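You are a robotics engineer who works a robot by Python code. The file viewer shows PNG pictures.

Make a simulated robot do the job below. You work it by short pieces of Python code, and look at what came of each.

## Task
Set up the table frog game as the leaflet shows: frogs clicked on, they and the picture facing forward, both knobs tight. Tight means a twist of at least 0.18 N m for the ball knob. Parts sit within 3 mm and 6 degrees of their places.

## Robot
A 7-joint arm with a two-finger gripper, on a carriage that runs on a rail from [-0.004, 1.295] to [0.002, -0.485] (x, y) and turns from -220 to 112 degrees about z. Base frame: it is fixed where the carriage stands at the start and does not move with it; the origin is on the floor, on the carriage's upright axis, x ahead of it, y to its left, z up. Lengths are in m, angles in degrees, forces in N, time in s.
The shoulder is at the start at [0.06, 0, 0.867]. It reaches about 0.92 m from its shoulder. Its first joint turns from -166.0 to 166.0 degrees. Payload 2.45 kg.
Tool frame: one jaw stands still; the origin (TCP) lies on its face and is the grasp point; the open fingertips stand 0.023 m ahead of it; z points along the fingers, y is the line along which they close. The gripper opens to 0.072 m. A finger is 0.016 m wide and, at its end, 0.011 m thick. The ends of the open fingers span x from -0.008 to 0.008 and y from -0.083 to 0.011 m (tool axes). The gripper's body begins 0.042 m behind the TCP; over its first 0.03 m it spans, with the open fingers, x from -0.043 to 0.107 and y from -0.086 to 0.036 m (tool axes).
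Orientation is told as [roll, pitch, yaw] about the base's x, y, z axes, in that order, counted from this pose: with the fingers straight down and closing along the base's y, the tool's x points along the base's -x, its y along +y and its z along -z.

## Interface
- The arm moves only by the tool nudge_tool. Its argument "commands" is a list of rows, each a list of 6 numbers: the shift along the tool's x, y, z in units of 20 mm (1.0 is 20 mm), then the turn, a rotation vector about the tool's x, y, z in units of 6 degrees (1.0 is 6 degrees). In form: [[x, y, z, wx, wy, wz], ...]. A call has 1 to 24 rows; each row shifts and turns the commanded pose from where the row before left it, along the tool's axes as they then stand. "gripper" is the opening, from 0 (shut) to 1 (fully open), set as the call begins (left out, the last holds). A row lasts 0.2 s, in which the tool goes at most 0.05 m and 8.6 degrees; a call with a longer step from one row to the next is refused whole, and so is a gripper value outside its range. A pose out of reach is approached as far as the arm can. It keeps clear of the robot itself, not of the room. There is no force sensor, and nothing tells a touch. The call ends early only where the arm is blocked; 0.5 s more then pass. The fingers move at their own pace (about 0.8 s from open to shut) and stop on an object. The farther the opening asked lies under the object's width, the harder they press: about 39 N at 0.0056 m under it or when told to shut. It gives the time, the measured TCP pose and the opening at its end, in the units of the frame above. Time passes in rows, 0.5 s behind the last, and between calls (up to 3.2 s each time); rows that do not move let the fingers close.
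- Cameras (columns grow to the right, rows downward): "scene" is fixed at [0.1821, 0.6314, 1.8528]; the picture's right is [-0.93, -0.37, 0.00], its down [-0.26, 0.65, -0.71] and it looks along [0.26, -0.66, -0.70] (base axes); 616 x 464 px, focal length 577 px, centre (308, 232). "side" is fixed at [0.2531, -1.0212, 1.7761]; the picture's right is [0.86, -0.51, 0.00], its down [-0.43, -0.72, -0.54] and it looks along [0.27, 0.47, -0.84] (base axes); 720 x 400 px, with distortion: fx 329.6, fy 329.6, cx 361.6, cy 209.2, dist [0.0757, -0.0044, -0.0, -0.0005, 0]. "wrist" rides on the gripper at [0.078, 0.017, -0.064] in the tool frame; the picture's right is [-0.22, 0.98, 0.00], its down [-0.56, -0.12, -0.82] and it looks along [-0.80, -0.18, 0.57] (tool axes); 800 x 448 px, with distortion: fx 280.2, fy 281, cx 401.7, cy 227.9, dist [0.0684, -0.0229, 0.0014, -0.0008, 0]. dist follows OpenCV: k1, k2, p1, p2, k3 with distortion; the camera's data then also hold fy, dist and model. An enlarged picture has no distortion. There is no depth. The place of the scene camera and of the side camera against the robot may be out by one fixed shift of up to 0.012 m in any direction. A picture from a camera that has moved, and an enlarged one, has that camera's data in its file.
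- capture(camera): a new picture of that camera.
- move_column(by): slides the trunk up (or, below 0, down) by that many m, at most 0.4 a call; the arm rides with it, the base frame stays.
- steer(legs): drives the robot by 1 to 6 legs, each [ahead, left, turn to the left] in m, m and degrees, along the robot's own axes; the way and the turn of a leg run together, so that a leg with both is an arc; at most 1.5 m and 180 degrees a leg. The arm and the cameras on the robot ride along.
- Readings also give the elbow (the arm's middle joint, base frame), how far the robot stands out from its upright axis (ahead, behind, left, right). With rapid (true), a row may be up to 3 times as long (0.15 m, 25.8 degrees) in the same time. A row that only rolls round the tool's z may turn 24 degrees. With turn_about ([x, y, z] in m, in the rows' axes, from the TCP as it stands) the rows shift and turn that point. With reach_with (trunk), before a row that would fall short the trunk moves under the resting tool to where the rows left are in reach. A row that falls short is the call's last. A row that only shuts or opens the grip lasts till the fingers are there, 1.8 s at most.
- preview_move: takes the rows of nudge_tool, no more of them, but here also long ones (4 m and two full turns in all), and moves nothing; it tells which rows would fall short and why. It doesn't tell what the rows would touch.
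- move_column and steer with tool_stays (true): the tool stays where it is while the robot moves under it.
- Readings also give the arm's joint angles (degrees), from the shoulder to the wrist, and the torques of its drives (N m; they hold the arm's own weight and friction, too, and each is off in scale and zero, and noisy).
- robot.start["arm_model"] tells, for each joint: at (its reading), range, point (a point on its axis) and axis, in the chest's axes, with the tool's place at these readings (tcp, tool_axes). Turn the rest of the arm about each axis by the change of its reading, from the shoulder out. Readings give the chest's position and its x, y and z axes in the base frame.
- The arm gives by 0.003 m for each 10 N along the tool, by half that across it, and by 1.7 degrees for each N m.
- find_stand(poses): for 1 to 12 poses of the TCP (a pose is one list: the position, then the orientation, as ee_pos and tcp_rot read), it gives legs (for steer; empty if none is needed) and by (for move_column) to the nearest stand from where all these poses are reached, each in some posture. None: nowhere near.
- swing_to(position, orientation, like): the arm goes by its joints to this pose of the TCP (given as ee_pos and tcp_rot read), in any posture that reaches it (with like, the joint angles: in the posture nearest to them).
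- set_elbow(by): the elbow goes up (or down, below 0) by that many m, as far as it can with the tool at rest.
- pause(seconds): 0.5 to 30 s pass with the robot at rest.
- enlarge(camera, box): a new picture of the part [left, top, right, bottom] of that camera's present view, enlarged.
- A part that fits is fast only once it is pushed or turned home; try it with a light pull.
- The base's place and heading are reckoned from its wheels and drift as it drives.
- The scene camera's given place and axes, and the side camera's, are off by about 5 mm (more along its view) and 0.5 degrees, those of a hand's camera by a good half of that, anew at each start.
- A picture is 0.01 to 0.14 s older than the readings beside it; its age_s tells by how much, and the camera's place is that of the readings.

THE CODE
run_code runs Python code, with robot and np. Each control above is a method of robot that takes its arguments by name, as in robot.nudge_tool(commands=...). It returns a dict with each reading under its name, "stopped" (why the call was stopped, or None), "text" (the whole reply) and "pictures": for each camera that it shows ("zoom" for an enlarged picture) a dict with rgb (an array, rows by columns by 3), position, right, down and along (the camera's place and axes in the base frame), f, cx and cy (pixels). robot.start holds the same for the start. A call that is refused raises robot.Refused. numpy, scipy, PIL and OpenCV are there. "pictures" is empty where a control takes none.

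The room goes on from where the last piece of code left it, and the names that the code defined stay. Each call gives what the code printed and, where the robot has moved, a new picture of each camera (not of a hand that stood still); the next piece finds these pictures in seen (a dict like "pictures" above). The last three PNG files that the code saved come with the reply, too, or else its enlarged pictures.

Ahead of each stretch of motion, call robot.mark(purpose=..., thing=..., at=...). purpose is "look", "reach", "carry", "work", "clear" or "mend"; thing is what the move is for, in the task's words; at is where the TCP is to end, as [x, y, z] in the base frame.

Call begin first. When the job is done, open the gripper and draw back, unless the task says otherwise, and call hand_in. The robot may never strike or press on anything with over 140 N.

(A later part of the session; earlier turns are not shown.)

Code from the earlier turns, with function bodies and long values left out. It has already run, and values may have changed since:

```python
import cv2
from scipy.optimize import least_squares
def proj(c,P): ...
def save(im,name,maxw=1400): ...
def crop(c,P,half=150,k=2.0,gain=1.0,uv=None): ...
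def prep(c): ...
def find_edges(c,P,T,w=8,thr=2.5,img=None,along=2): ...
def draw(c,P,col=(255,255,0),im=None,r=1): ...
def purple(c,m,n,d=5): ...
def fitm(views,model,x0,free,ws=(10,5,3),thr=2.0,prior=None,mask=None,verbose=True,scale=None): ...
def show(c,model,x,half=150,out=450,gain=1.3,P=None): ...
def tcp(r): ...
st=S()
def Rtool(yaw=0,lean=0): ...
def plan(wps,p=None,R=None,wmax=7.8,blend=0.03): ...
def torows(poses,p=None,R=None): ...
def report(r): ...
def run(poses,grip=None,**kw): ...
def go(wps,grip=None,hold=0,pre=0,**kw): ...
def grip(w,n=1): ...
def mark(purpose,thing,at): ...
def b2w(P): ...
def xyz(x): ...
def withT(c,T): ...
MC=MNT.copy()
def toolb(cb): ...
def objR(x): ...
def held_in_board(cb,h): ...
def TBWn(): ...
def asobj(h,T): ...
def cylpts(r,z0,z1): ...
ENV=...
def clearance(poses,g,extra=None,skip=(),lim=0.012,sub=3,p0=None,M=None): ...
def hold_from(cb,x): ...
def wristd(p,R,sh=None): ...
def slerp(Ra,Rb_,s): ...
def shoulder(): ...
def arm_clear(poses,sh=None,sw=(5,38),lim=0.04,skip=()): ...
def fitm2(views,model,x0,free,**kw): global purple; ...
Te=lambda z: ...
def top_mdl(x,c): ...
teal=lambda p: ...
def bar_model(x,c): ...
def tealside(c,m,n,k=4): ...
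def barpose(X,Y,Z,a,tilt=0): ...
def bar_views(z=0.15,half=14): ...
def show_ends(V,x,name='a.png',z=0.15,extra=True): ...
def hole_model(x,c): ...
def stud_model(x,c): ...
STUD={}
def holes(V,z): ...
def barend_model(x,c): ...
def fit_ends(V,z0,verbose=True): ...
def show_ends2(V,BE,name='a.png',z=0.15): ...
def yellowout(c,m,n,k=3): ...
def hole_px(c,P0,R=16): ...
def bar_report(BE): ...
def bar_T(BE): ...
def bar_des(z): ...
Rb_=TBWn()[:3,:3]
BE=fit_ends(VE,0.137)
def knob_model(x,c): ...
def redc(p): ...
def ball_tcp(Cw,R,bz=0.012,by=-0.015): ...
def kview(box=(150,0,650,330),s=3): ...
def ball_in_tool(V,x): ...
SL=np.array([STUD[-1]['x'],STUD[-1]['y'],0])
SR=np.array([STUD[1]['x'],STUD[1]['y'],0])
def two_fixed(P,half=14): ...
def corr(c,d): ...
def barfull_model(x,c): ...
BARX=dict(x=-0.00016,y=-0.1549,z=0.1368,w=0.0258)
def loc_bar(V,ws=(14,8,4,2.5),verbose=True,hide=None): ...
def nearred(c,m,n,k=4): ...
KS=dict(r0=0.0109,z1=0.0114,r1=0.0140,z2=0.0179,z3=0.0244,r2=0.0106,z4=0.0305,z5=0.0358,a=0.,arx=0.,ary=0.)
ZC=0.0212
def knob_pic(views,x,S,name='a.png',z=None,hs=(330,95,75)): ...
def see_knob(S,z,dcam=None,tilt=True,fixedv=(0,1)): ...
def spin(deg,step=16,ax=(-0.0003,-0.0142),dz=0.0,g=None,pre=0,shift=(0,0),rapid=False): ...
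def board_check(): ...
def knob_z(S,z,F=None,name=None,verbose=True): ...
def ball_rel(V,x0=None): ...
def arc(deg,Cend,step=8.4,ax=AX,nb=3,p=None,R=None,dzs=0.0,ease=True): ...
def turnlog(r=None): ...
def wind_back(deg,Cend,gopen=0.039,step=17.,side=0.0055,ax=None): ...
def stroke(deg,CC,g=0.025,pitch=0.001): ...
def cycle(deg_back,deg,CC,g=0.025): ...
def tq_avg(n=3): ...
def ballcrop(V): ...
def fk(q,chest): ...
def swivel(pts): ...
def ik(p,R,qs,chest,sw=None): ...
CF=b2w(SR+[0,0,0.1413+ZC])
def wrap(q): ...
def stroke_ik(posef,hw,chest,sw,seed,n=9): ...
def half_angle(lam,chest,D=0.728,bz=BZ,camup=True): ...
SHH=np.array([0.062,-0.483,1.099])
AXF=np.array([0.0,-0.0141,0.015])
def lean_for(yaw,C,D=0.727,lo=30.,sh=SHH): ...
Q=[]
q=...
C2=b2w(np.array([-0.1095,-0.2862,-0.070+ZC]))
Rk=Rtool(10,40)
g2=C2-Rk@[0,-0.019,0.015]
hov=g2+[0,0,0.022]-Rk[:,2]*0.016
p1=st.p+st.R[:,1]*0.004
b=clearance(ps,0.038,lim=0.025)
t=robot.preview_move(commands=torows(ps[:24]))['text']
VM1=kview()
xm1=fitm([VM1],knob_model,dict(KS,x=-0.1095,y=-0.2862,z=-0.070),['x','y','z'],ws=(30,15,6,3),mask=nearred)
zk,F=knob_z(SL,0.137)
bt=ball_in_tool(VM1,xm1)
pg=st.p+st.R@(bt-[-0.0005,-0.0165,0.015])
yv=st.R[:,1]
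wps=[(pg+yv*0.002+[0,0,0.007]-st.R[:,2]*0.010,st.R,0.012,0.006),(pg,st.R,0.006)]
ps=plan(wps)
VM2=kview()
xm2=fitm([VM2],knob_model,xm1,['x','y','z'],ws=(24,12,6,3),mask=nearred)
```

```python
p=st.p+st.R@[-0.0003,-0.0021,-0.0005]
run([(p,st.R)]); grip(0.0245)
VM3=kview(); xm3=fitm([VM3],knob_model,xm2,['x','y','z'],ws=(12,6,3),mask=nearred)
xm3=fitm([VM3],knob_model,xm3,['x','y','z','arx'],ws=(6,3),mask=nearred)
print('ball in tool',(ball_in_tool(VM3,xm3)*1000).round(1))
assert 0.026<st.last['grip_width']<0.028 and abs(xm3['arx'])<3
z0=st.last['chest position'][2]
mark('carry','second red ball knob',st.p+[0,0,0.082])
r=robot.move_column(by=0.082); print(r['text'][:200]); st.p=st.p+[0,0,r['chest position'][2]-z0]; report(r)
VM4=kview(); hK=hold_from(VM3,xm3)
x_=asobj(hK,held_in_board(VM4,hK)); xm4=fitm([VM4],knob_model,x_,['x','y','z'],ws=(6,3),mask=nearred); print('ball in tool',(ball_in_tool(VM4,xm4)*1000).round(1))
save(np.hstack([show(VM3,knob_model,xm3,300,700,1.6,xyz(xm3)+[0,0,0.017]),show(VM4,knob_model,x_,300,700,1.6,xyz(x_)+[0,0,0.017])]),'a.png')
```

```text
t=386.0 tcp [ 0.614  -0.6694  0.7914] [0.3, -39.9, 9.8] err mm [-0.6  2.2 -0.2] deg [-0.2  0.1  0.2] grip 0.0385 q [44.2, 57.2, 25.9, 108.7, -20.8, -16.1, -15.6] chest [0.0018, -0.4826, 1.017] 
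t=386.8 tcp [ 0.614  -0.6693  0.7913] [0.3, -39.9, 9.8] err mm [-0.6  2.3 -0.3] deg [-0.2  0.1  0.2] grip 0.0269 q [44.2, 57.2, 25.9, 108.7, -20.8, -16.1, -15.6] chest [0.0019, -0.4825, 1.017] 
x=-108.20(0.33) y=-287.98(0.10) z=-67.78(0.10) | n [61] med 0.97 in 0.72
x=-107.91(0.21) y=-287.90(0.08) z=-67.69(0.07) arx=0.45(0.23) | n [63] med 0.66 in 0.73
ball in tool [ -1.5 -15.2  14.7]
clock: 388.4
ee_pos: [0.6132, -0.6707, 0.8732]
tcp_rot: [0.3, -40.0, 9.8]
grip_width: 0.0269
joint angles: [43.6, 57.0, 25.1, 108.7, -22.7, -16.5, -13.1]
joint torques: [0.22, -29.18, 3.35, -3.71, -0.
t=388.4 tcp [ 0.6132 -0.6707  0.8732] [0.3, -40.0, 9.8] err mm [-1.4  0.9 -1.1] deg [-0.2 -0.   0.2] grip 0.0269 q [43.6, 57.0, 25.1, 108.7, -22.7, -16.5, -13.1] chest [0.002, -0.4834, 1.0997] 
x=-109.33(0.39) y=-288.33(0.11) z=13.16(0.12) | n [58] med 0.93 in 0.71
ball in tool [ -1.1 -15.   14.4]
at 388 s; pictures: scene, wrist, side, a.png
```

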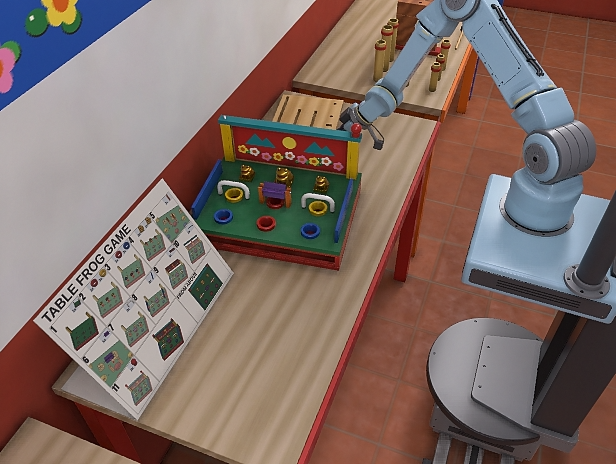

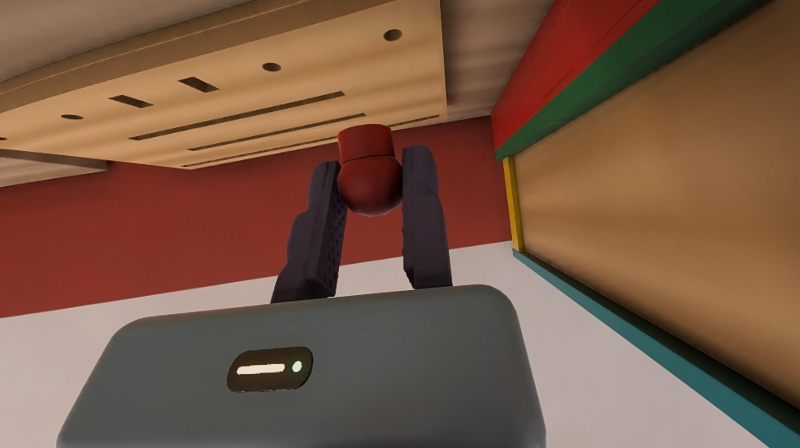

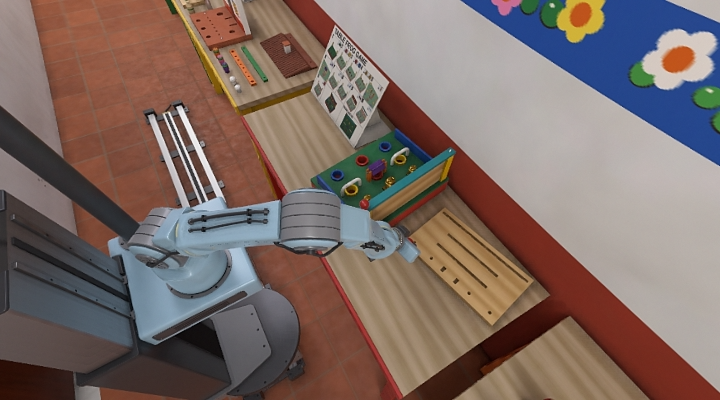

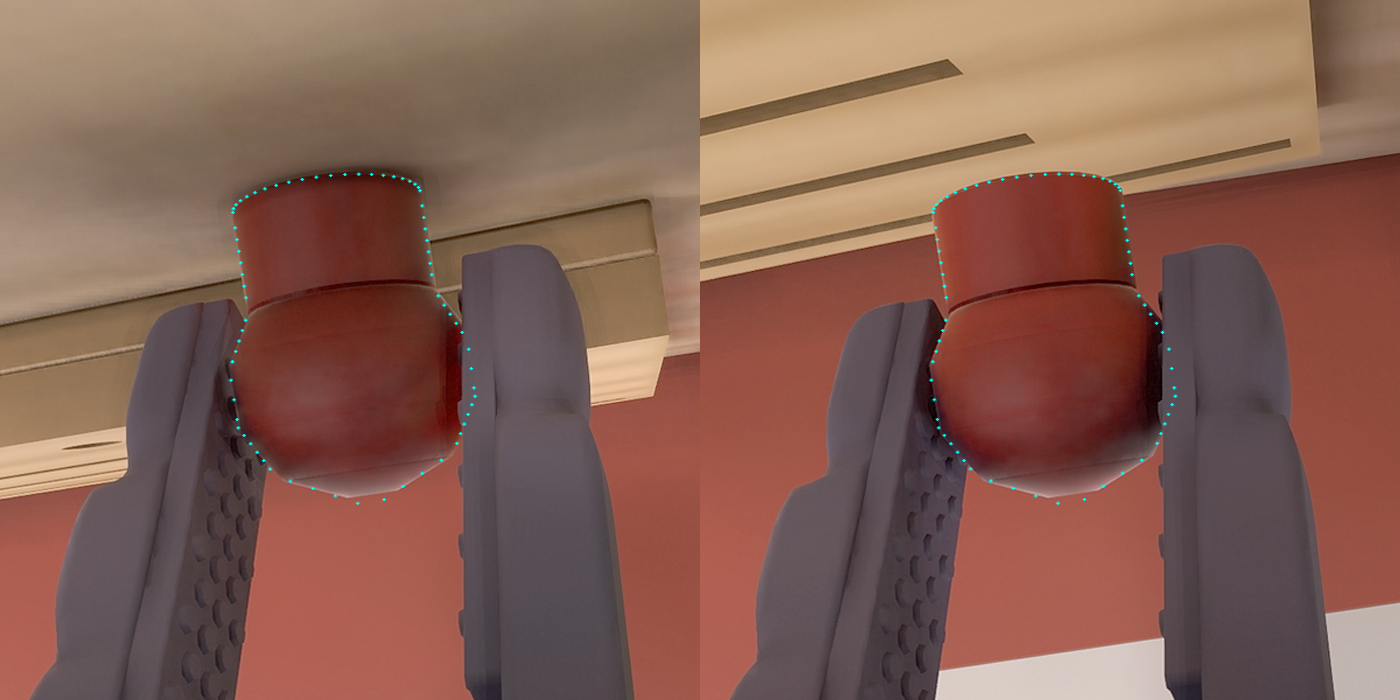

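```python
ENV.pop('knob2',None)
AXF=np.array([0.0,-0.0141,0.0145])
Rk=Rtool(33,40); CH=b2w(SR+[0,0,0.158+ZC]); pH=CH-Rk@AXF
kp=(np.vstack([cylpts(0.011,-0.0212,-0.010),cylpts(0.014,-0.010,0.014)])@Rtool(0,40))+AXF
C0=st.p+st.R@AXF
def cw(C,R,v,bl=None): return (np.asarray(C)-R@AXF,R,v) if bl is None else (np.asarray(C)-R@AXF,R,v,bl)
wps=[cw(b2w(np.array([-0.03,-0.275,0.17])),Rtool(17,40),0.04,0.07),cw(b2w(np.array([0.135,-0.195,0.205])),Rtool(30,40),0.04,0.03),cw(CH+[0,0,0.008],Rk,0.022,0.006),cw(CH,Rk,0.01)]
ps=plan(wps)
b=clearance(ps,0.027,kp,lim=0.03); arm_clear(ps,sw=(-30,0,40))
t=robot.preview_move(commands=torows(ps[:24]))['text']; print(t[:400])
assert 'every row' in t and all(v[0]>0.008 for v in b.values())
mark('carry','second red ball knob',pH); run(ps); print(st.last['elbow'],st.last['joint torques'])
VM5=kview((100,0,700,330)); FV=two_fixed(SR+[0,0,0.16],16)
save(np.hstack([cv2.resize(crop(c,SR+[0,0,0.16],h,300/h,1.3)['rgb'],(600,600)) for c,h in zip([VM5]+FV,(330,95,75))]),'a.png',1800)
```

```text
clearance: held-studL 12.2@13, mov-roomwall 20.6@13, held-bar 21.0@13, fix-studL 22.0@13, mov-studL 22.4@13, body-roomwall 22.8@13 | rows 13
arm: all > 40 mm | max wrist 0.7242
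every row is in reach
t=391.4 tcp [ 0.8748 -0.5024  1.0184] [0.3, -40.2, 32.9] err mm [-1.7  0.9 -0.9] deg [-0.2 -0.2  0.1] grip 0.0269 q [17.1, 75.9, 48.5, 31.7, -38.9, 56.2, -51.9] chest [0.0021, -0.4834, 1.0996] 
[0.4522, -0.575, 1.1729] [0.05, -39.13, 3.9, -5.93, 0.28, -0.47, -0.07]
at 391 s; pictures: scene, wrist, side, a.png
```

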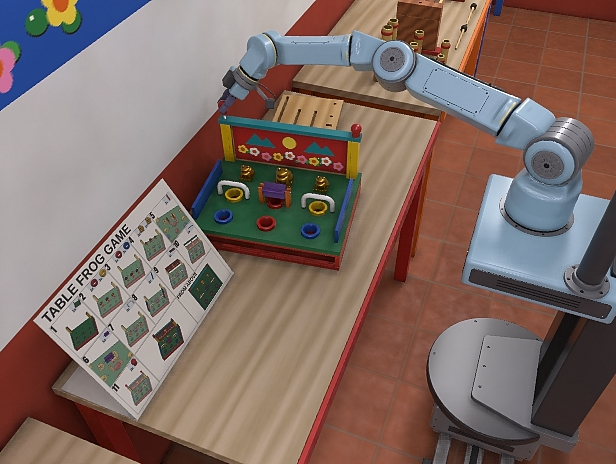

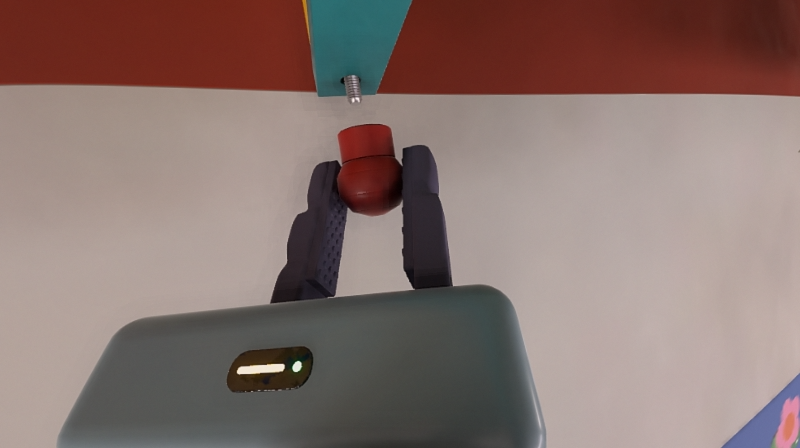

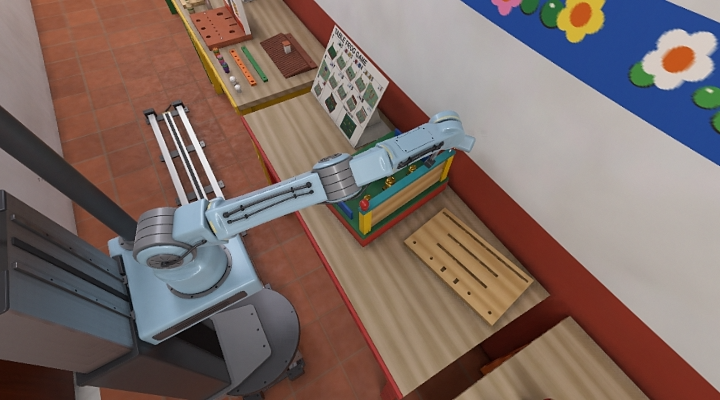

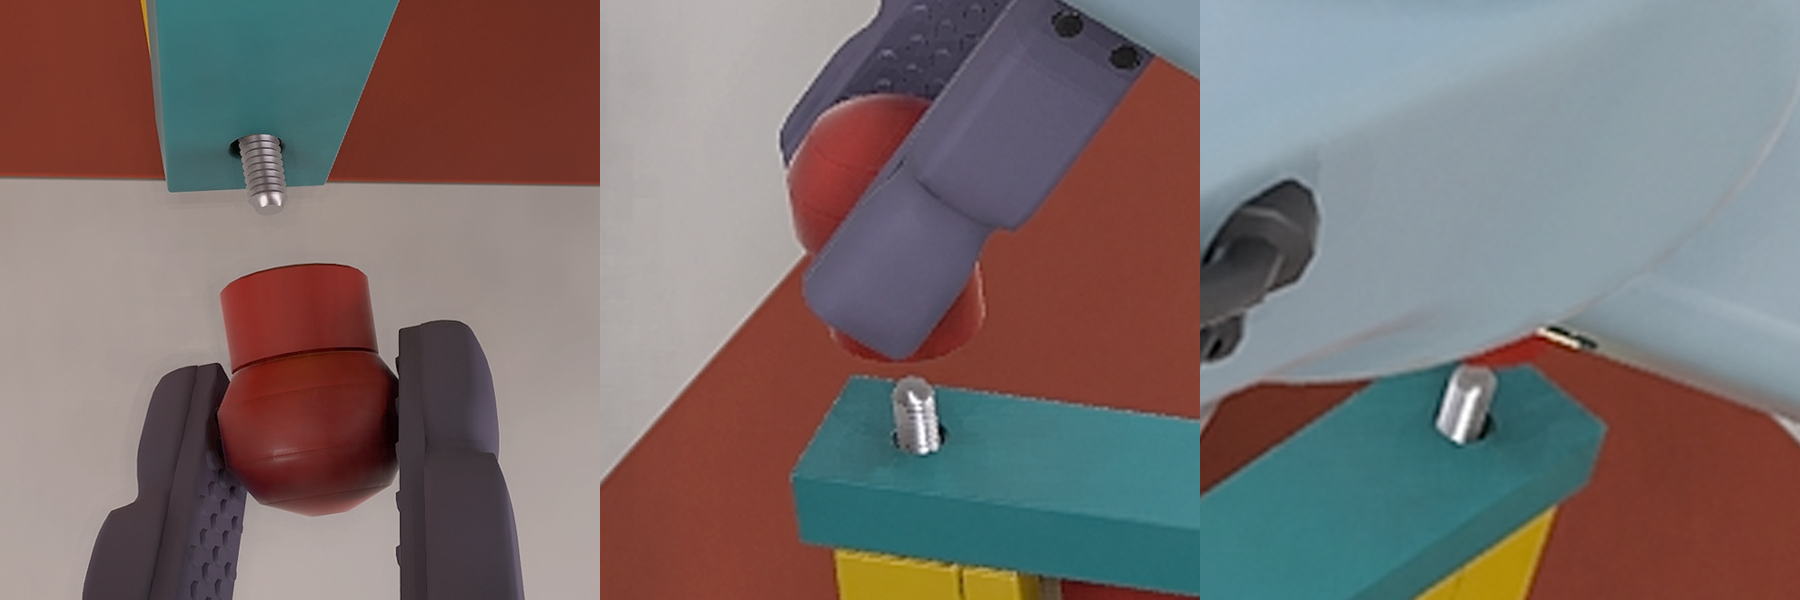

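```python
BE2=fitm2(FV,barend_model,dict(BE[1]),['x','y','z'],ws=(4,2.5),mask=tealside)
def stud_tip(x,c):
    P,T=stud_model(dict(x,z0=0.138,z1=0.1445,r=0.003),c); return P,T,np.ones(len(P),bool)
BARR=dict(BARX,x=BE2['x']-0.18,y=BE2['y'])
def loc_far(V,ws=(30,14,7,3),stud=True,verbose=True,prior=(0.004,0.002)):
    prep(V); d=np.zeros(6)
    for w in ws:
        cc=corr(V,d); Ps=[];ms=[];ns=[]
        o=barfull_model(BARR,cc); ok,m,n=find_edges(cc,o[0],o[1],w,2.0); ok&=o[2]&~purple(cc,m,n)&tealside(cc,m,n)&(o[0][:,0]>0.05)
        Ps.append(o[0][ok]);ms.append(m[ok]);ns.append(n[ok])
        if stud and w<8:
            o=stud_tip(STUD[1],cc); ok,m,n=find_edges(cc,o[0],o[1],w,2.0); Ps.append(o[0][ok]);ms.append(m[ok]);ns.append(n[ok])
        P=np.vstack(Ps);m=np.vstack(ms);n=np.vstack(ns); fs=max(0.3,w/6)
        f=lambda v:((proj(corr(V,v),P)-m)*n).sum(1)
        def g(v):
            r=f(v); r=fs*np.sign(r)*np.sqrt(np.log1p((r/fs)**2)); return np.r_[r,v[:3]/prior[0],v[3:]/prior[1]]
        r=least_squares(g,d,x_scale=1e-3); d=r.x; res=f(d)
    if verbose: print('loc_far d',(d[:3]*1000).round(2),np.degrees(d[3:]).round(2),[len(p) for p in Ps],'med %.2f'%np.median(np.abs(res)))
    return corr(V,d)
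def notfinger(c,m,n,k=4):
    im=c['rgb']; H,W=im.shape[:2]; r=np.zeros(len(m),bool)
    for sg in (-1,1):
        q=np.clip((m+sg*k*n).astype(int),0,[W-1,H-1]); p=im[q[:,1],q[:,0]].astype(float); r|=(p[:,2]>p[:,0])&(p[:,2]>p[:,1]*1.08)
    return ~r&nearred(c,m,n)
KS['z5']=0.0351
def see_far(z,V=None,F=None,stud=True,name='a.png'):
    V=kview((100,0,700,330)) if V is None else V; F=two_fixed(SR+[0,0,z+0.005],16) if F is None else F
    Vb=loc_far(V,stud=stud); Cb=(toolb(Vb)@np.r_[-0.001,-0.015,0.0145,1])[:3]
    x=fitm([Vb],knob_model,dict(KS,x=Cb[0],y=Cb[1],z=Cb[2]-ZC),['x','y','z'],ws=(16,8,4,3),mask=notfinger)
    xs=fitm(F[:1],knob_model,x,['x','z'],ws=(8,5,3),mask=notfinger)
    print('wrist: knob-stud',((xyz(x)-SR)*1000).round(2),' scene',((xyz(xs)-SR)*1000).round(2),'ball in tool',(ball_in_tool(Vb,x)*1000).round(1))
    global BARX
    old=BARX; BARX=BARR
    try: knob_pic([Vb]+F,dict(x,x=xs['x']),SR,name)
    finally: BARX=old
    return x,xs,Vb,F
xf1,xs1,VF_,F_=see_far(0.158,VM5,FV)
```

```text
x=179.73(0.05) y=-155.52(0.03) z=136.76(0.03) | n [104, 83] med 0.29 in 0.95
loc_far d [-3.79  1.76  0.3 ] [-0.   -0.04  0.03] [30, 27] med 0.15
x=177.30(0.15) y=-153.49(0.03) z=158.18(0.05) | n [53] med 0.31 in 0.81
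x=178.46(0.15) z=158.09(0.20) | n [23] med 0.48 in 0.74
wrist: knob-stud [ -2.63   1.49 158.18]  scene [ -1.47   1.49 158.09] ball in tool [ -0.8 -14.8  14.1]
at 391 s; pictures: a.png
```

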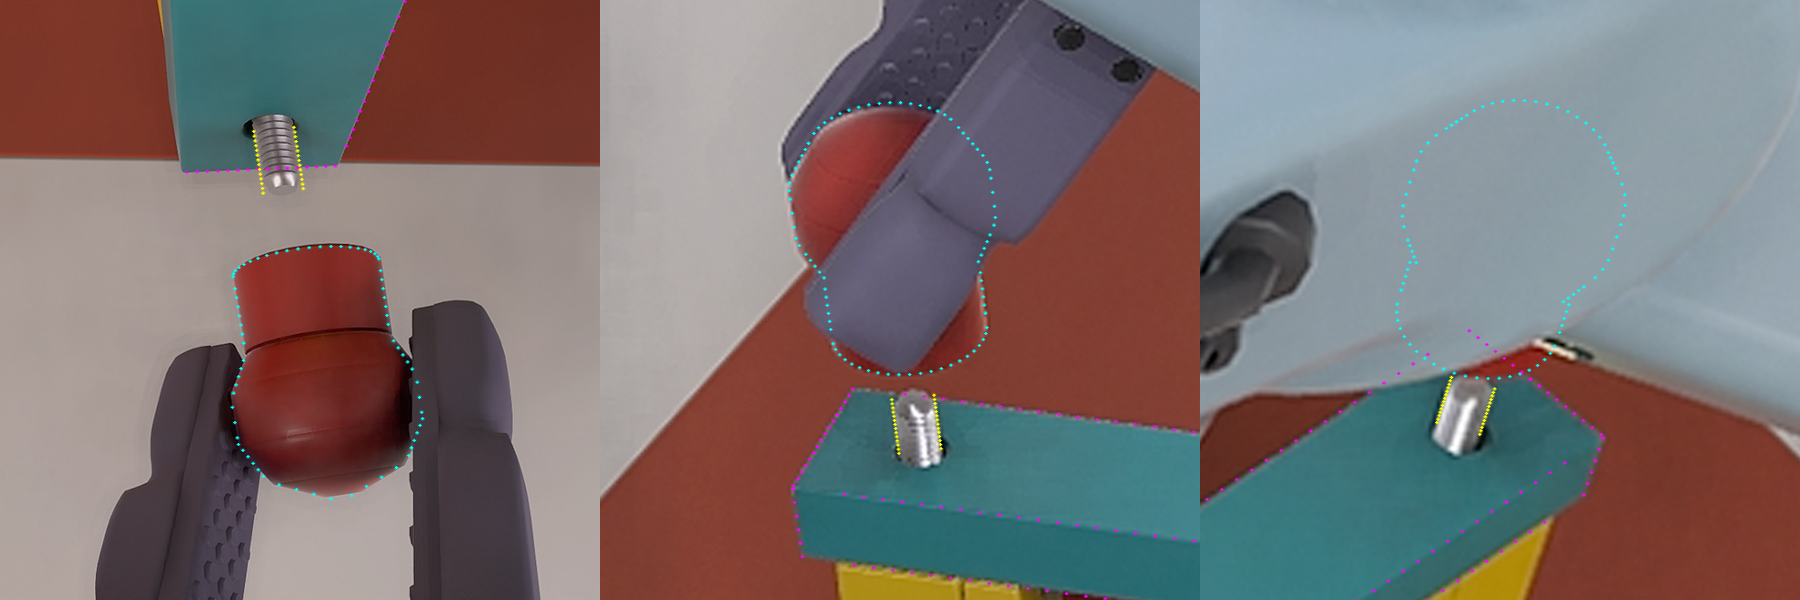

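```python
p=st.p+Rb_@[0.0014,-0.0015,-0.0098]
mark('carry','second red ball knob',p)
go([(st.p+Rb_@[0.0014,-0.0015,-0.004],st.R,0.005,0.002),(p,st.R,0.005)])
xf2,xs2,VF_,F_=see_far(0.148)
```

```text
t=392.4 tcp [ 0.877  -0.5049  1.0087] [0.3, -40.2, 32.9] err mm [-1.1 -0.3 -0.8] deg [-0.2 -0.2  0.1] grip 0.0269 q [16.8, 77.0, 48.5, 30.5, -38.8, 56.1, -52.6] chest [0.002, -0.4834, 1.0996] 
loc_far d [-4.11  1.6   1.33] [ 0.   -0.02  0.03] [20, 23] med 0.11
x=176.90(0.14) y=-155.26(0.03) z=149.12(0.04) | n [52] med 0.31 in 0.87
x=180.14(0.10) z=148.51(0.13) | n [21] med 0.31 in 0.67
wrist: knob-stud [ -3.02  -0.28 149.12]  scene [  0.21  -0.28 148.51] ball in tool [ -0.8 -14.7  14.1]
at 392 s; pictures: scene, wrist, side, a.png
```

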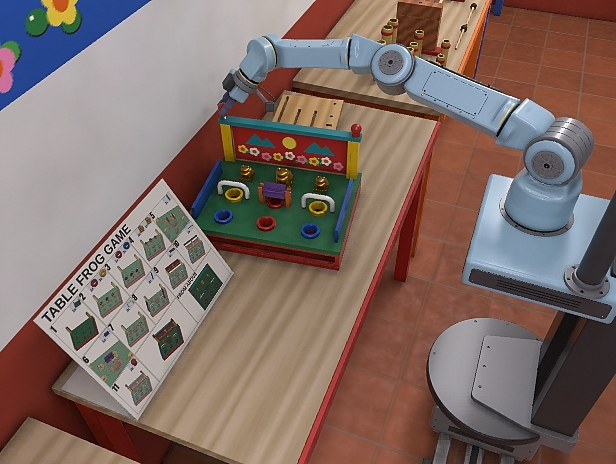

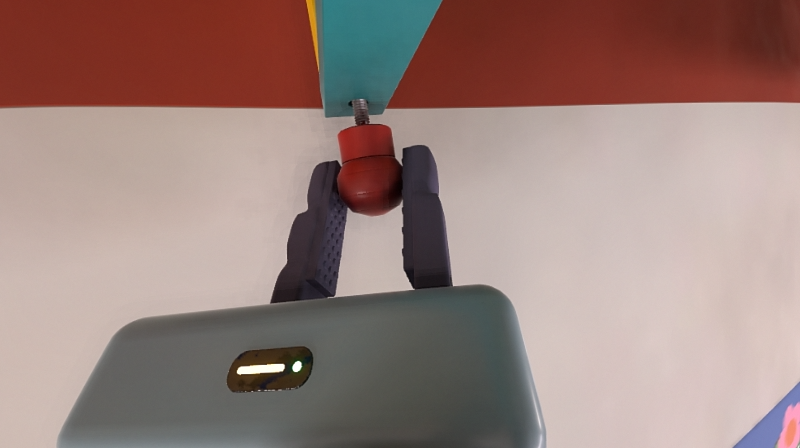

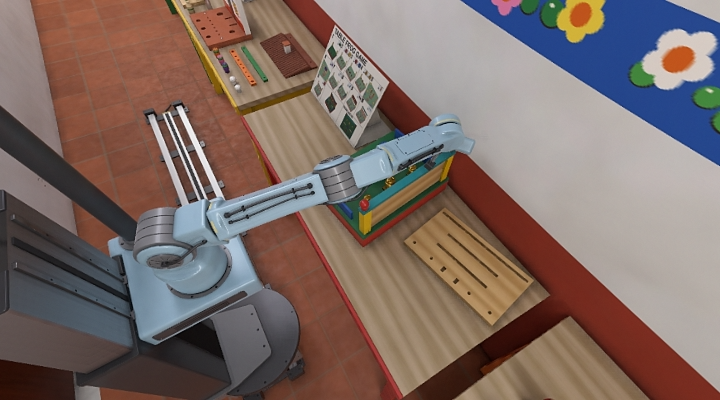

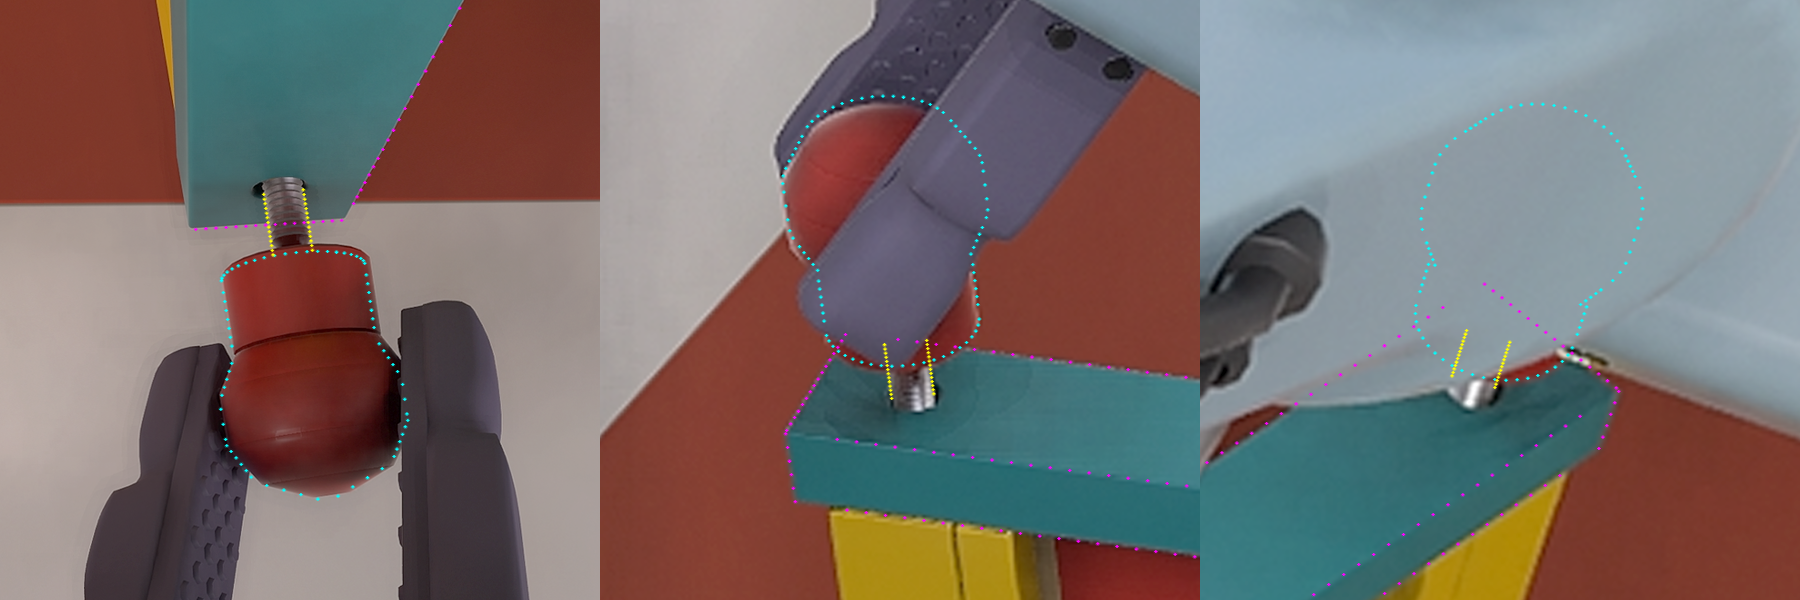

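```python
p1=st.p+Rb_@[-0.0001,0.0002,0]
mark('carry','second red ball knob',p1+[0,0,-0.0105])
run([(p1+[0,0,-d],st.R) for d in (0.002,0.0045,0.007,0.009,0.0105)]); print(st.last['joint torques'])
xf3,xs3,VF_,F_=see_far(0.141,stud=False)
```

```text
t=393.6 tcp [ 0.8781 -0.5043  1.0016] [0.2, -40.2, 32.7] err mm [0.1 0.1 2.6] deg [-0.  -0.2  0.2] grip 0.0269 q [17.1, 77.4, 48.5, 31.3, -38.5, 54.9, -52.4] chest [0.0017, -0.4834, 1.0998] 
[0.38, -32.3, 2.64, -4.17, 0.05, -0.04, -0.17]
loc_far d [-0.    0.32  0.29] [ 0.    0.01 -0.01] [21] med 0.02
x=182.38(0.11) y=-155.64(0.02) z=142.17(0.04) | n [49] med 0.23 in 0.84
x=180.54(0.06) z=140.60(0.08) | n [19] med 0.12 in 0.95
wrist: knob-stud [  2.46  -0.65 142.17]  scene [  0.62  -0.65 140.6 ] ball in tool [ -0.9 -14.8  14. ]
at 394 s; pictures: scene, wrist, side, a.png
```

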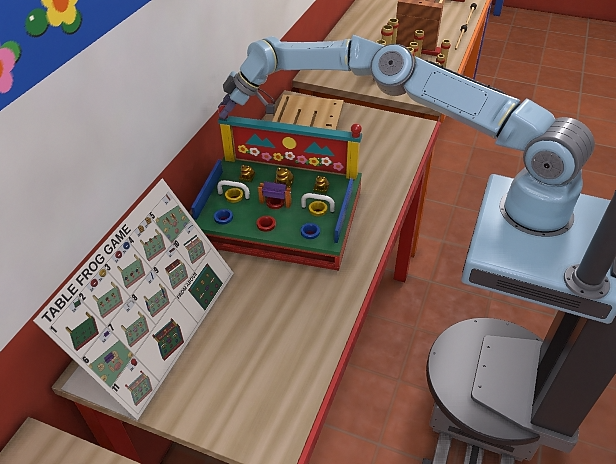

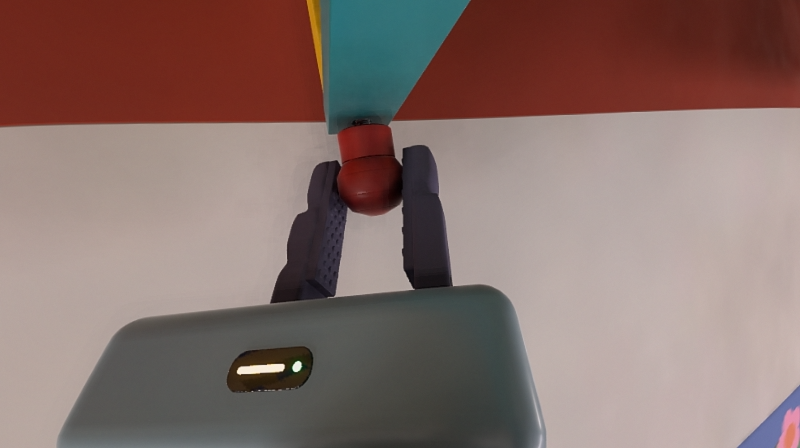

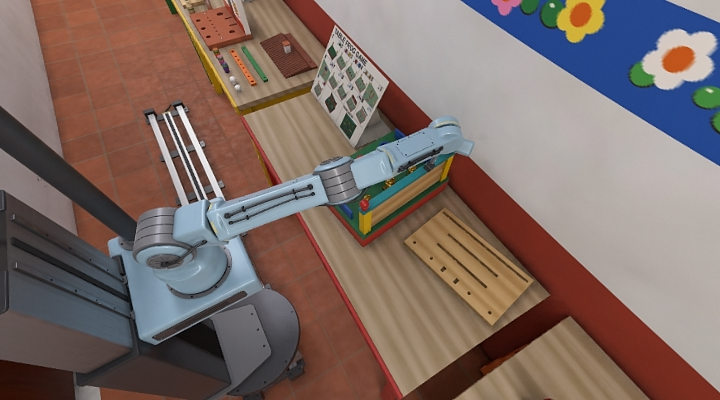

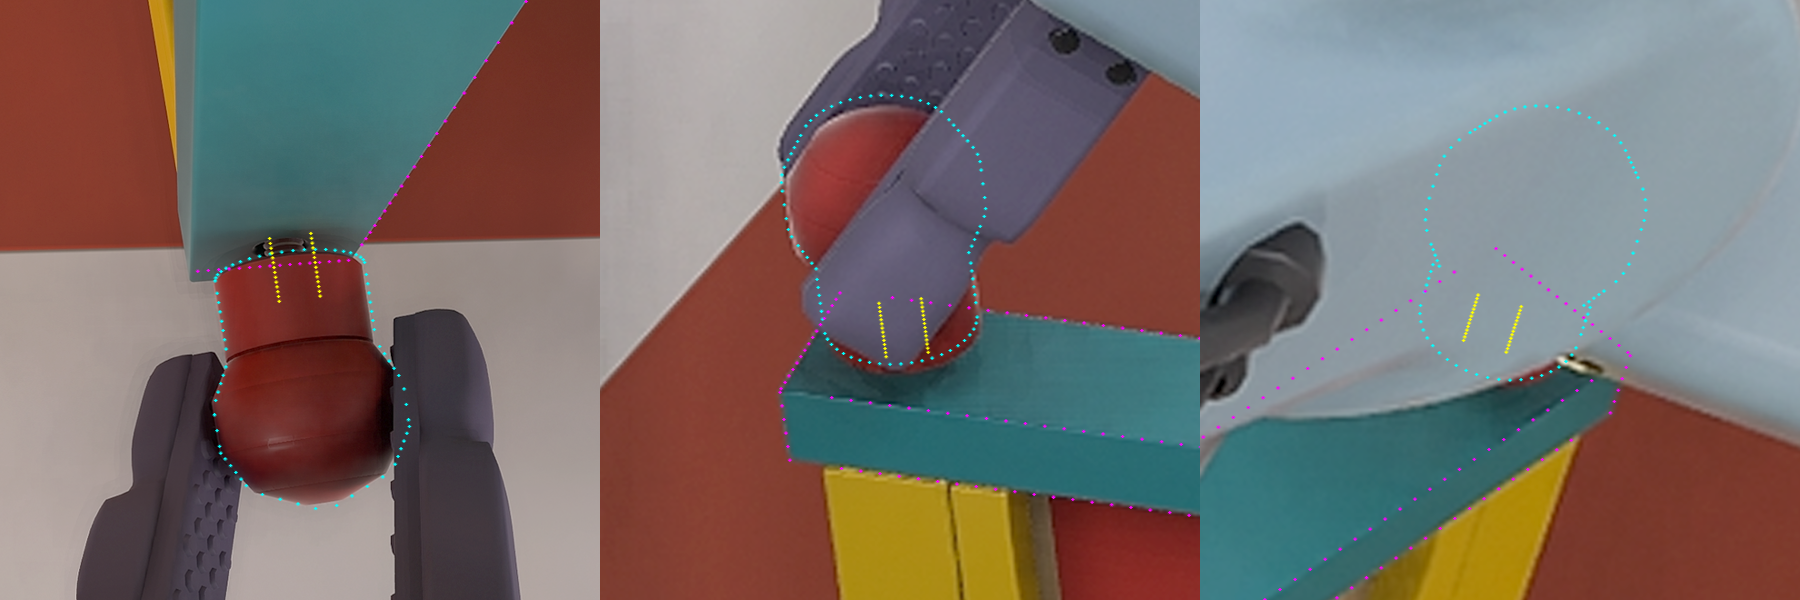

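```python
AX=AXF.copy()
CFc=st.p+st.R@AXF; print(CFc)
ps=arc(60,CFc+[0,0,0.0007],step=6.5,ax=AXF)
b=clearance(ps,0.027,lim=0.025,skip=('studL',)); arm_clear(ps,sw=(-30,0,50))
t=robot.preview_move(commands=torows(ps))['text']; print(t[:400]); assert 'every row' in t
mark('work','second red ball knob',ps[-1][0]); run(ps); turnlog(); print(st.last['elbow'])
def ball_far(V):
    Vt=withT(V,MC); Rt=(TBWn()[:3,:3].T@V['meas'][1]).T
    x0=dict(KS,Rb=Rt); c0=np.array([-0.001,-0.015,0.0145])-Rt@[0,0,ZC]; x0.update(x=c0[0],y=c0[1],z=c0[2])
    x=fitm([Vt],knob_model,x0,['x','y','z'],ws=(24,12,6,3),mask=notfinger,verbose=False)
    b=xyz(x)+objR(x)@[0,0,ZC]; print('   ball in tool',(b*1000).round(2)); return b,x,Vt
def far_look(z=0.140,name='a.png'):
    V=kview((100,0,700,330)); b,x,Vt=ball_far(V); F=two_fixed(SR+[0,0,0.152],16)
    xz=fitm(F,knob_model,dict(KS,x=SR[0],y=SR[1],z=z),['z'],ws=(6,4,3),mask=notfinger)
    ims=[show(Vt,knob_model,x,330,600,1.4,b)]
    for c,h in zip(F,(95,75)):
        cc=crop(c,SR+[0,0,0.15],h,300/h,1.3); o=knob_model(xz,cc); cc['rgb']=draw(cc,o[0][o[2]],(0,255,255)); o=barfull_model(BARR,cc); ims.append(draw(cc,o[0][o[2]],(255,0,255)))
    save(np.hstack([cv2.resize(i,(600,600)) for i in ims]),name,1800); return b,xz['z'],V,F
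b_,z_,Vx,Fx=far_look(0.141)
```

```text
[ 0.8935 -0.5112  0.9879]
clearance: fix-bar 10.3@1, mov-bar 10.4@1, cam-bar 16.6@2, mov-roomwall 19.5@1, fix-roomwall 21.4@11, fix-pillarL 22.3@1, mov-pillarL 22.4@1, body-roomwall 22.6@1, fix-panel 24.7@1 | rows 11
arm: all > 40 mm | max wrist 0.7281
every row is in reach
t=396.1 tcp [ 0.8896 -0.4969  1.001 ] [-0.2, -40.0, -27.1] err mm [-2.  -2.5  1.3] deg [0.3 0.  0.1] grip 0.0269 q [-2.8, 74.7, 2.5, 27.2, -44.3, 53.7, 30.5] chest [0.0017, -0.4837, 1.0996] 
   axis meas [ 891.4 -513.7  989.9] tq [-3.47, -37.09, 1.44, -8.95, 0.32, -0.89, -0.11] allow [150.0, -200.0]
[0.4614, -0.4617, 1.1715]
   ball in tool [ -0.7  -14.76  13.51]
z=140.96(0.13) | n [29, 27] med 0.51 in 0.88
at 396 s; pictures: scene, wrist, side, a.png
```

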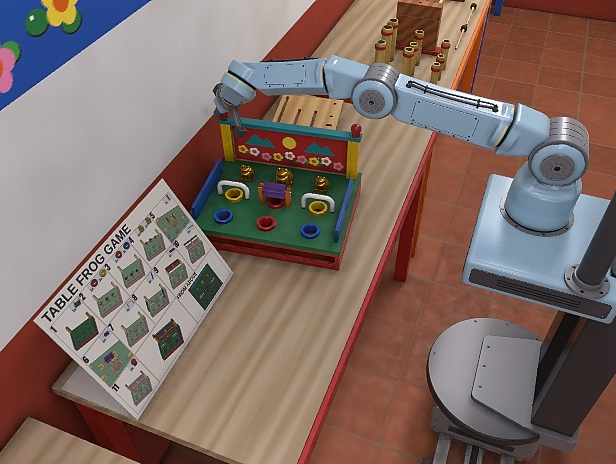

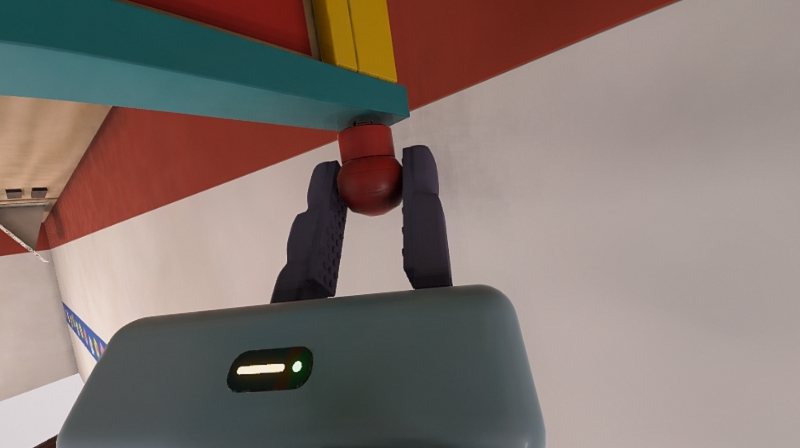

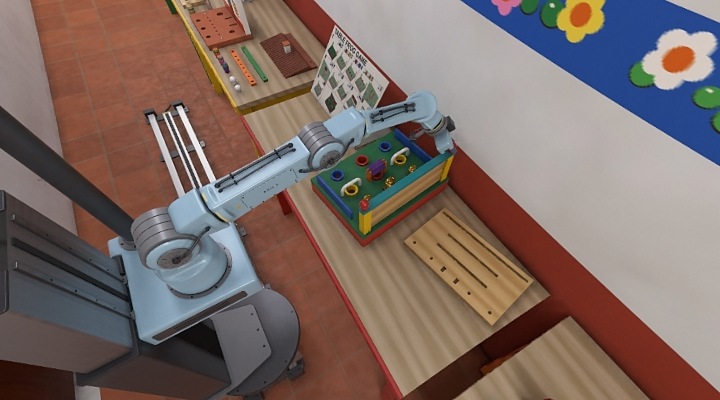

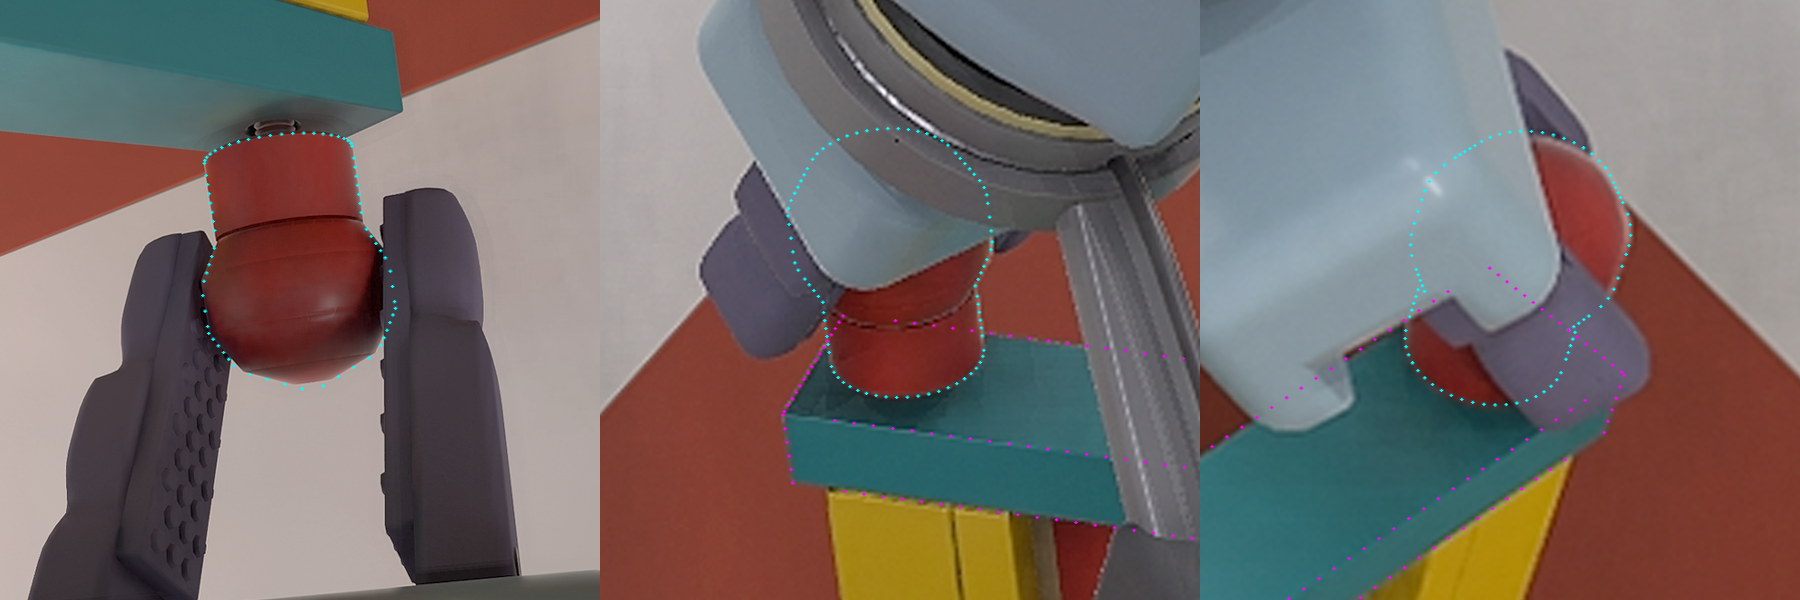

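```python
Y0,Y1=49.,-42.
SHH=shoulder()
def axis_cmd(yaw,z):
    k=(33-yaw)/60.; return np.array([0.8935,-0.5111,z])+k*np.array([-0.0011,-0.0014,0])
YS=np.arange(Y1,Y0+0.01,0.5)
LS=np.array([lean_for(y,axis_cmd(y,0.990),D=0.7275,lo=30,sh=SHH) for y in YS]); LS=np.log(np.exp(LS/2)+np.exp(37.5/2))*2
print(np.c_[YS,LS][::13].round(1).T)
def far_path(ya,yb,step=8.2,la=None):
    ys=np.linspace(ya,yb,200); ls=np.interp(ys,YS,LS)
    if la is not None: ls=ls+(la-ls[0])*np.clip(1-np.abs(ys-ya)/20,0,1)
    s=np.r_[0,np.cumsum(np.hypot(np.diff(ys),np.diff(ls)))]; n=int(np.ceil(s[-1]/step+0.9)); w=np.ones(n); w[0]=w[-1]=0.55
    f=np.cumsum(w)/w.sum()*s[-1]; return list(zip(np.interp(f,s,ys),np.interp(f,s,ls)))
def yaw_lean(R):
    y=np.degrees(np.arctan2(-R[0,1],R[1,1])); return y,np.degrees(np.arccos(-R[2,2]))
OFF0=np.zeros(3)   # learnt correction at the start pose
def far_return(z,side=0.0045):
    y,l=yaw_lean(st.R); P=far_path(y,Y0,la=l); n=len(P); C0=st.p+st.R@AXF; d0=C0-axis_cmd(y,z); out=[(st.p,st.R)]*2
    for i,(yy,ll) in enumerate(P):
        s=min(1,(i+1)/2.0,(n-1-i)/2.0); k=(i+1)/n; Q=Rtool(yy,ll)
        C=axis_cmd(yy,z)+d0*max(0,1-(i+1)/3)+OFF0*k; out.append((C-Q@(AXF-[0,side*s,0]),Q))
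    return out
ZA=0.9905
ps=far_return(ZA)
b=clearance(ps,0.037,lim=0.025,skip=('studL',)); arm_clear(ps,sw=(-30,0,60))
t=robot.preview_move(commands=torows(ps))['text']; print(t[:400]); assert 'every row' in t and all(v[0]>0.006 for v in b.values())
mark('work','second red ball knob',ps[-1][0]); run(ps,0.037); turnlog(); print(st.last['elbow'])
b_,z_,Vx,Fx=far_look(0.141)
```

```text
[[-42.  -35.5 -29.  -22.5 -16.   -9.5  -3.    3.5  10.   16.5  23.   29.5  36.   42.5  49. ]
 [ 53.9  45.9  41.3  39.   38.1  37.8  37.7  37.7  37.7  37.7  38.   38.7  40.8  46.1  57.1]]
clearance: mov-roomwall 7.8@14, fix-bar 10.9@1, body-roomwall 12.6@14, cam-bar 12.9@13, mov-bar 13.2@1, fix-roomwall 21.4@1, fix-pillarL 22.9@1, mov-pillarL 24.1@1 | rows 14
arm: all > 40 mm | max wrist 0.7281
every row is in reach
t=399.5 tcp [ 0.8735 -0.5086  0.9991] [0.5, -57.3, 48.7] err mm [-1.7  2.1  0.7] deg [-0.2 -0.2  0.2] grip 0.0368 q [22.4, 84.8, 64.2, 27.9, -27.5, 58.7, -85.3] chest [0.0015, -0.4818, 1.1002] 
   axis meas [ 892.1 -508.6  991.2] tq [2.1, -39.5, 4.38, -5.48, 0.56, -0.92, -0.13] allow [270.0, -90.0]
[0.4502, -0.6064, 1.1197]
   ball in tool [ -1.12 -15.31  13.31]
z=139.30(0.27) | n [29, 0] med 0.64 in 0.66
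at 399 s; pictures: scene, wrist, side, a.png
```

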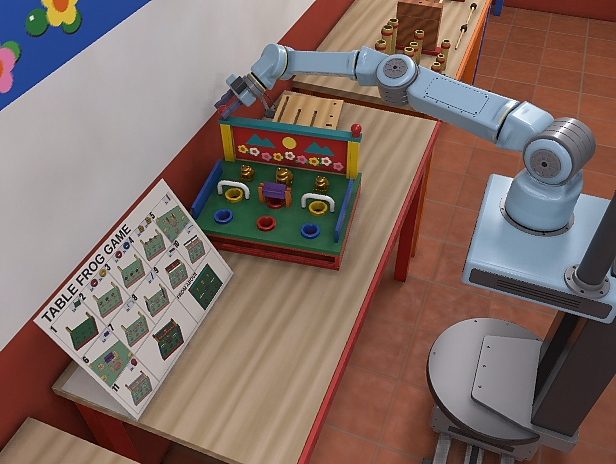

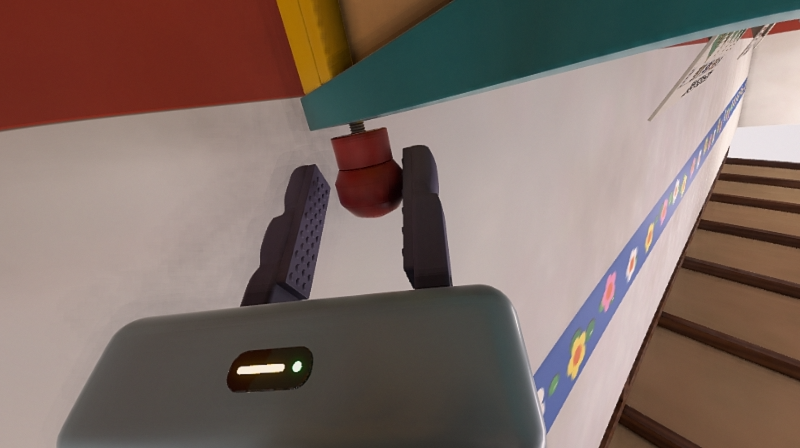

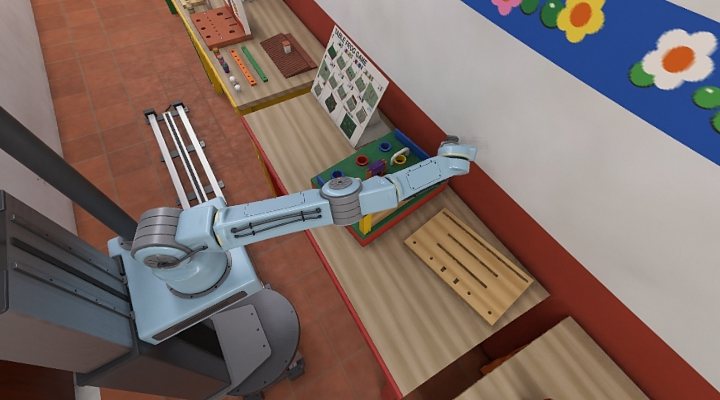

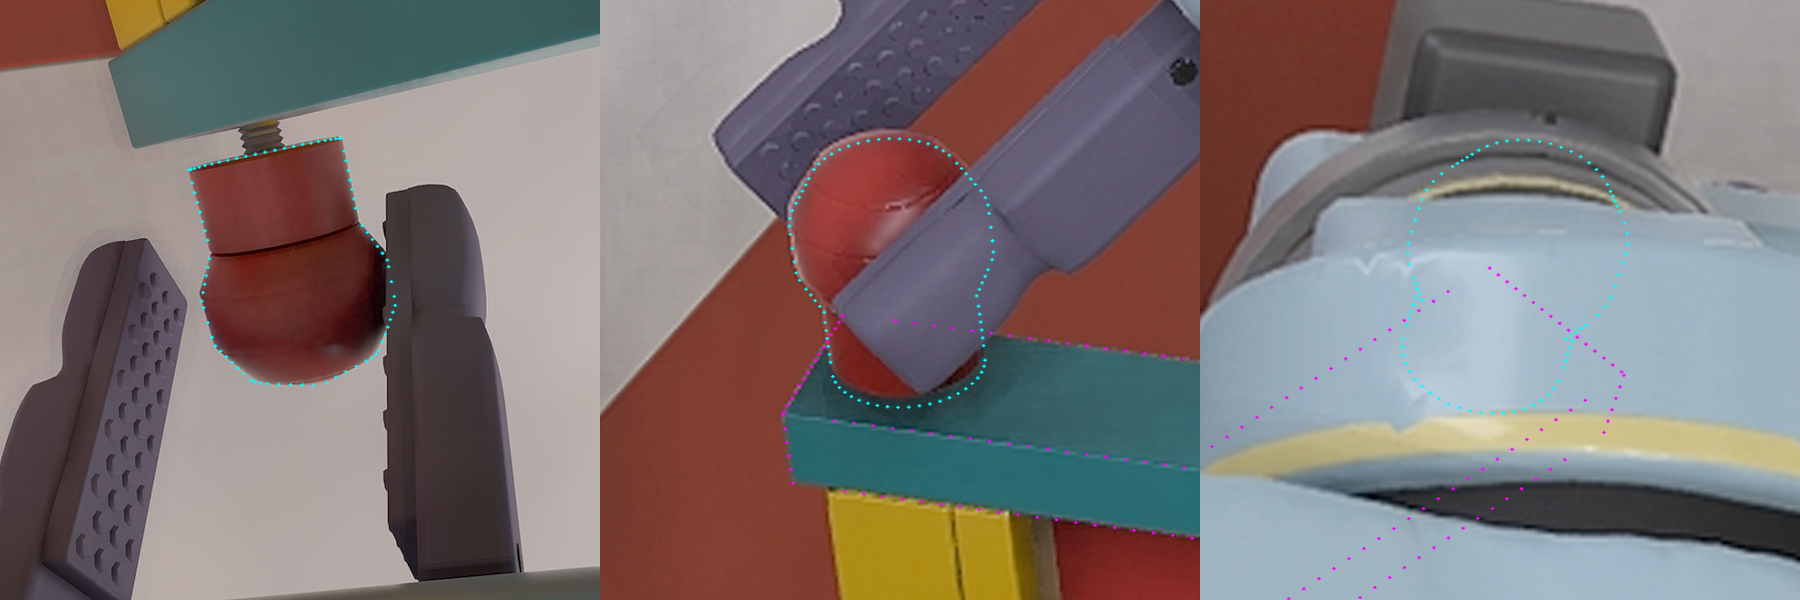

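```python
def far_stroke(z,yb=Y1,dz=0.00025):
    y,l=yaw_lean(st.R); P=far_path(y,yb,la=l); n=len(P); C0=st.p+st.R@AXF; d0=C0-axis_cmd(y,z); out=[(st.p,st.R)]*2
    for i,(yy,ll) in enumerate(P):
        k=(i+1)/n; Q=Rtool(yy,ll); C=axis_cmd(yy,z-dz*k)+d0*(1-k); out.append((C-Q@AXF,Q))
    return out
ps=far_stroke(ZA)
b=clearance(ps,0.027,lim=0.02,skip=('studL',)); arm_clear(ps,sw=(-30,0,80))
t=robot.preview_move(commands=torows(ps))['text']; print(t[:400]); assert 'every row' in t and all(v[0]>0.006 for v in b.values())
mark('work','second red ball knob',ps[-1][0]); run(ps,0.025); turnlog(); print(st.last['elbow'])
TURNED=60+91; VS0=Vx
b_,z_,Vx,Fx=far_look(0.1407)
```

```text
clearance: body-roomwall 12.6@1, fix-bar 12.6@14, mov-bar 12.6@14, mov-roomwall 15.4@1, cam-bar 15.4@4, fix-roomwall 18.8@16 | rows 16
arm: all > 40 mm | max wrist 0.7280
every row is in reach
t=403.3 tcp [ 0.893  -0.495   0.9991] [0.5, -53.7, -42.6] err mm [ 0.1 -0.5  0.3] deg [-0.   0.2  0.4] grip 0.0266 q [-9.4, 77.0, -12.1, 28.5, -55.1, 53.1, 60.5] chest [0.0012, -0.4824, 1.0989] 
   axis meas [ 892.2 -513.3  990.4] tq [-0.61, -39.23, -1.23, -8.81, -0.94, -0.26, -0.17] allow [110.0, -230.0]
[0.4613, -0.4277, 1.1515]
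   ball in tool [ -0.96 -14.74  13.58]
z=138.62(0.24) | n [0, 17] med 0.33 in 0.88
at 403 s; pictures: scene, wrist, side, a.png
```

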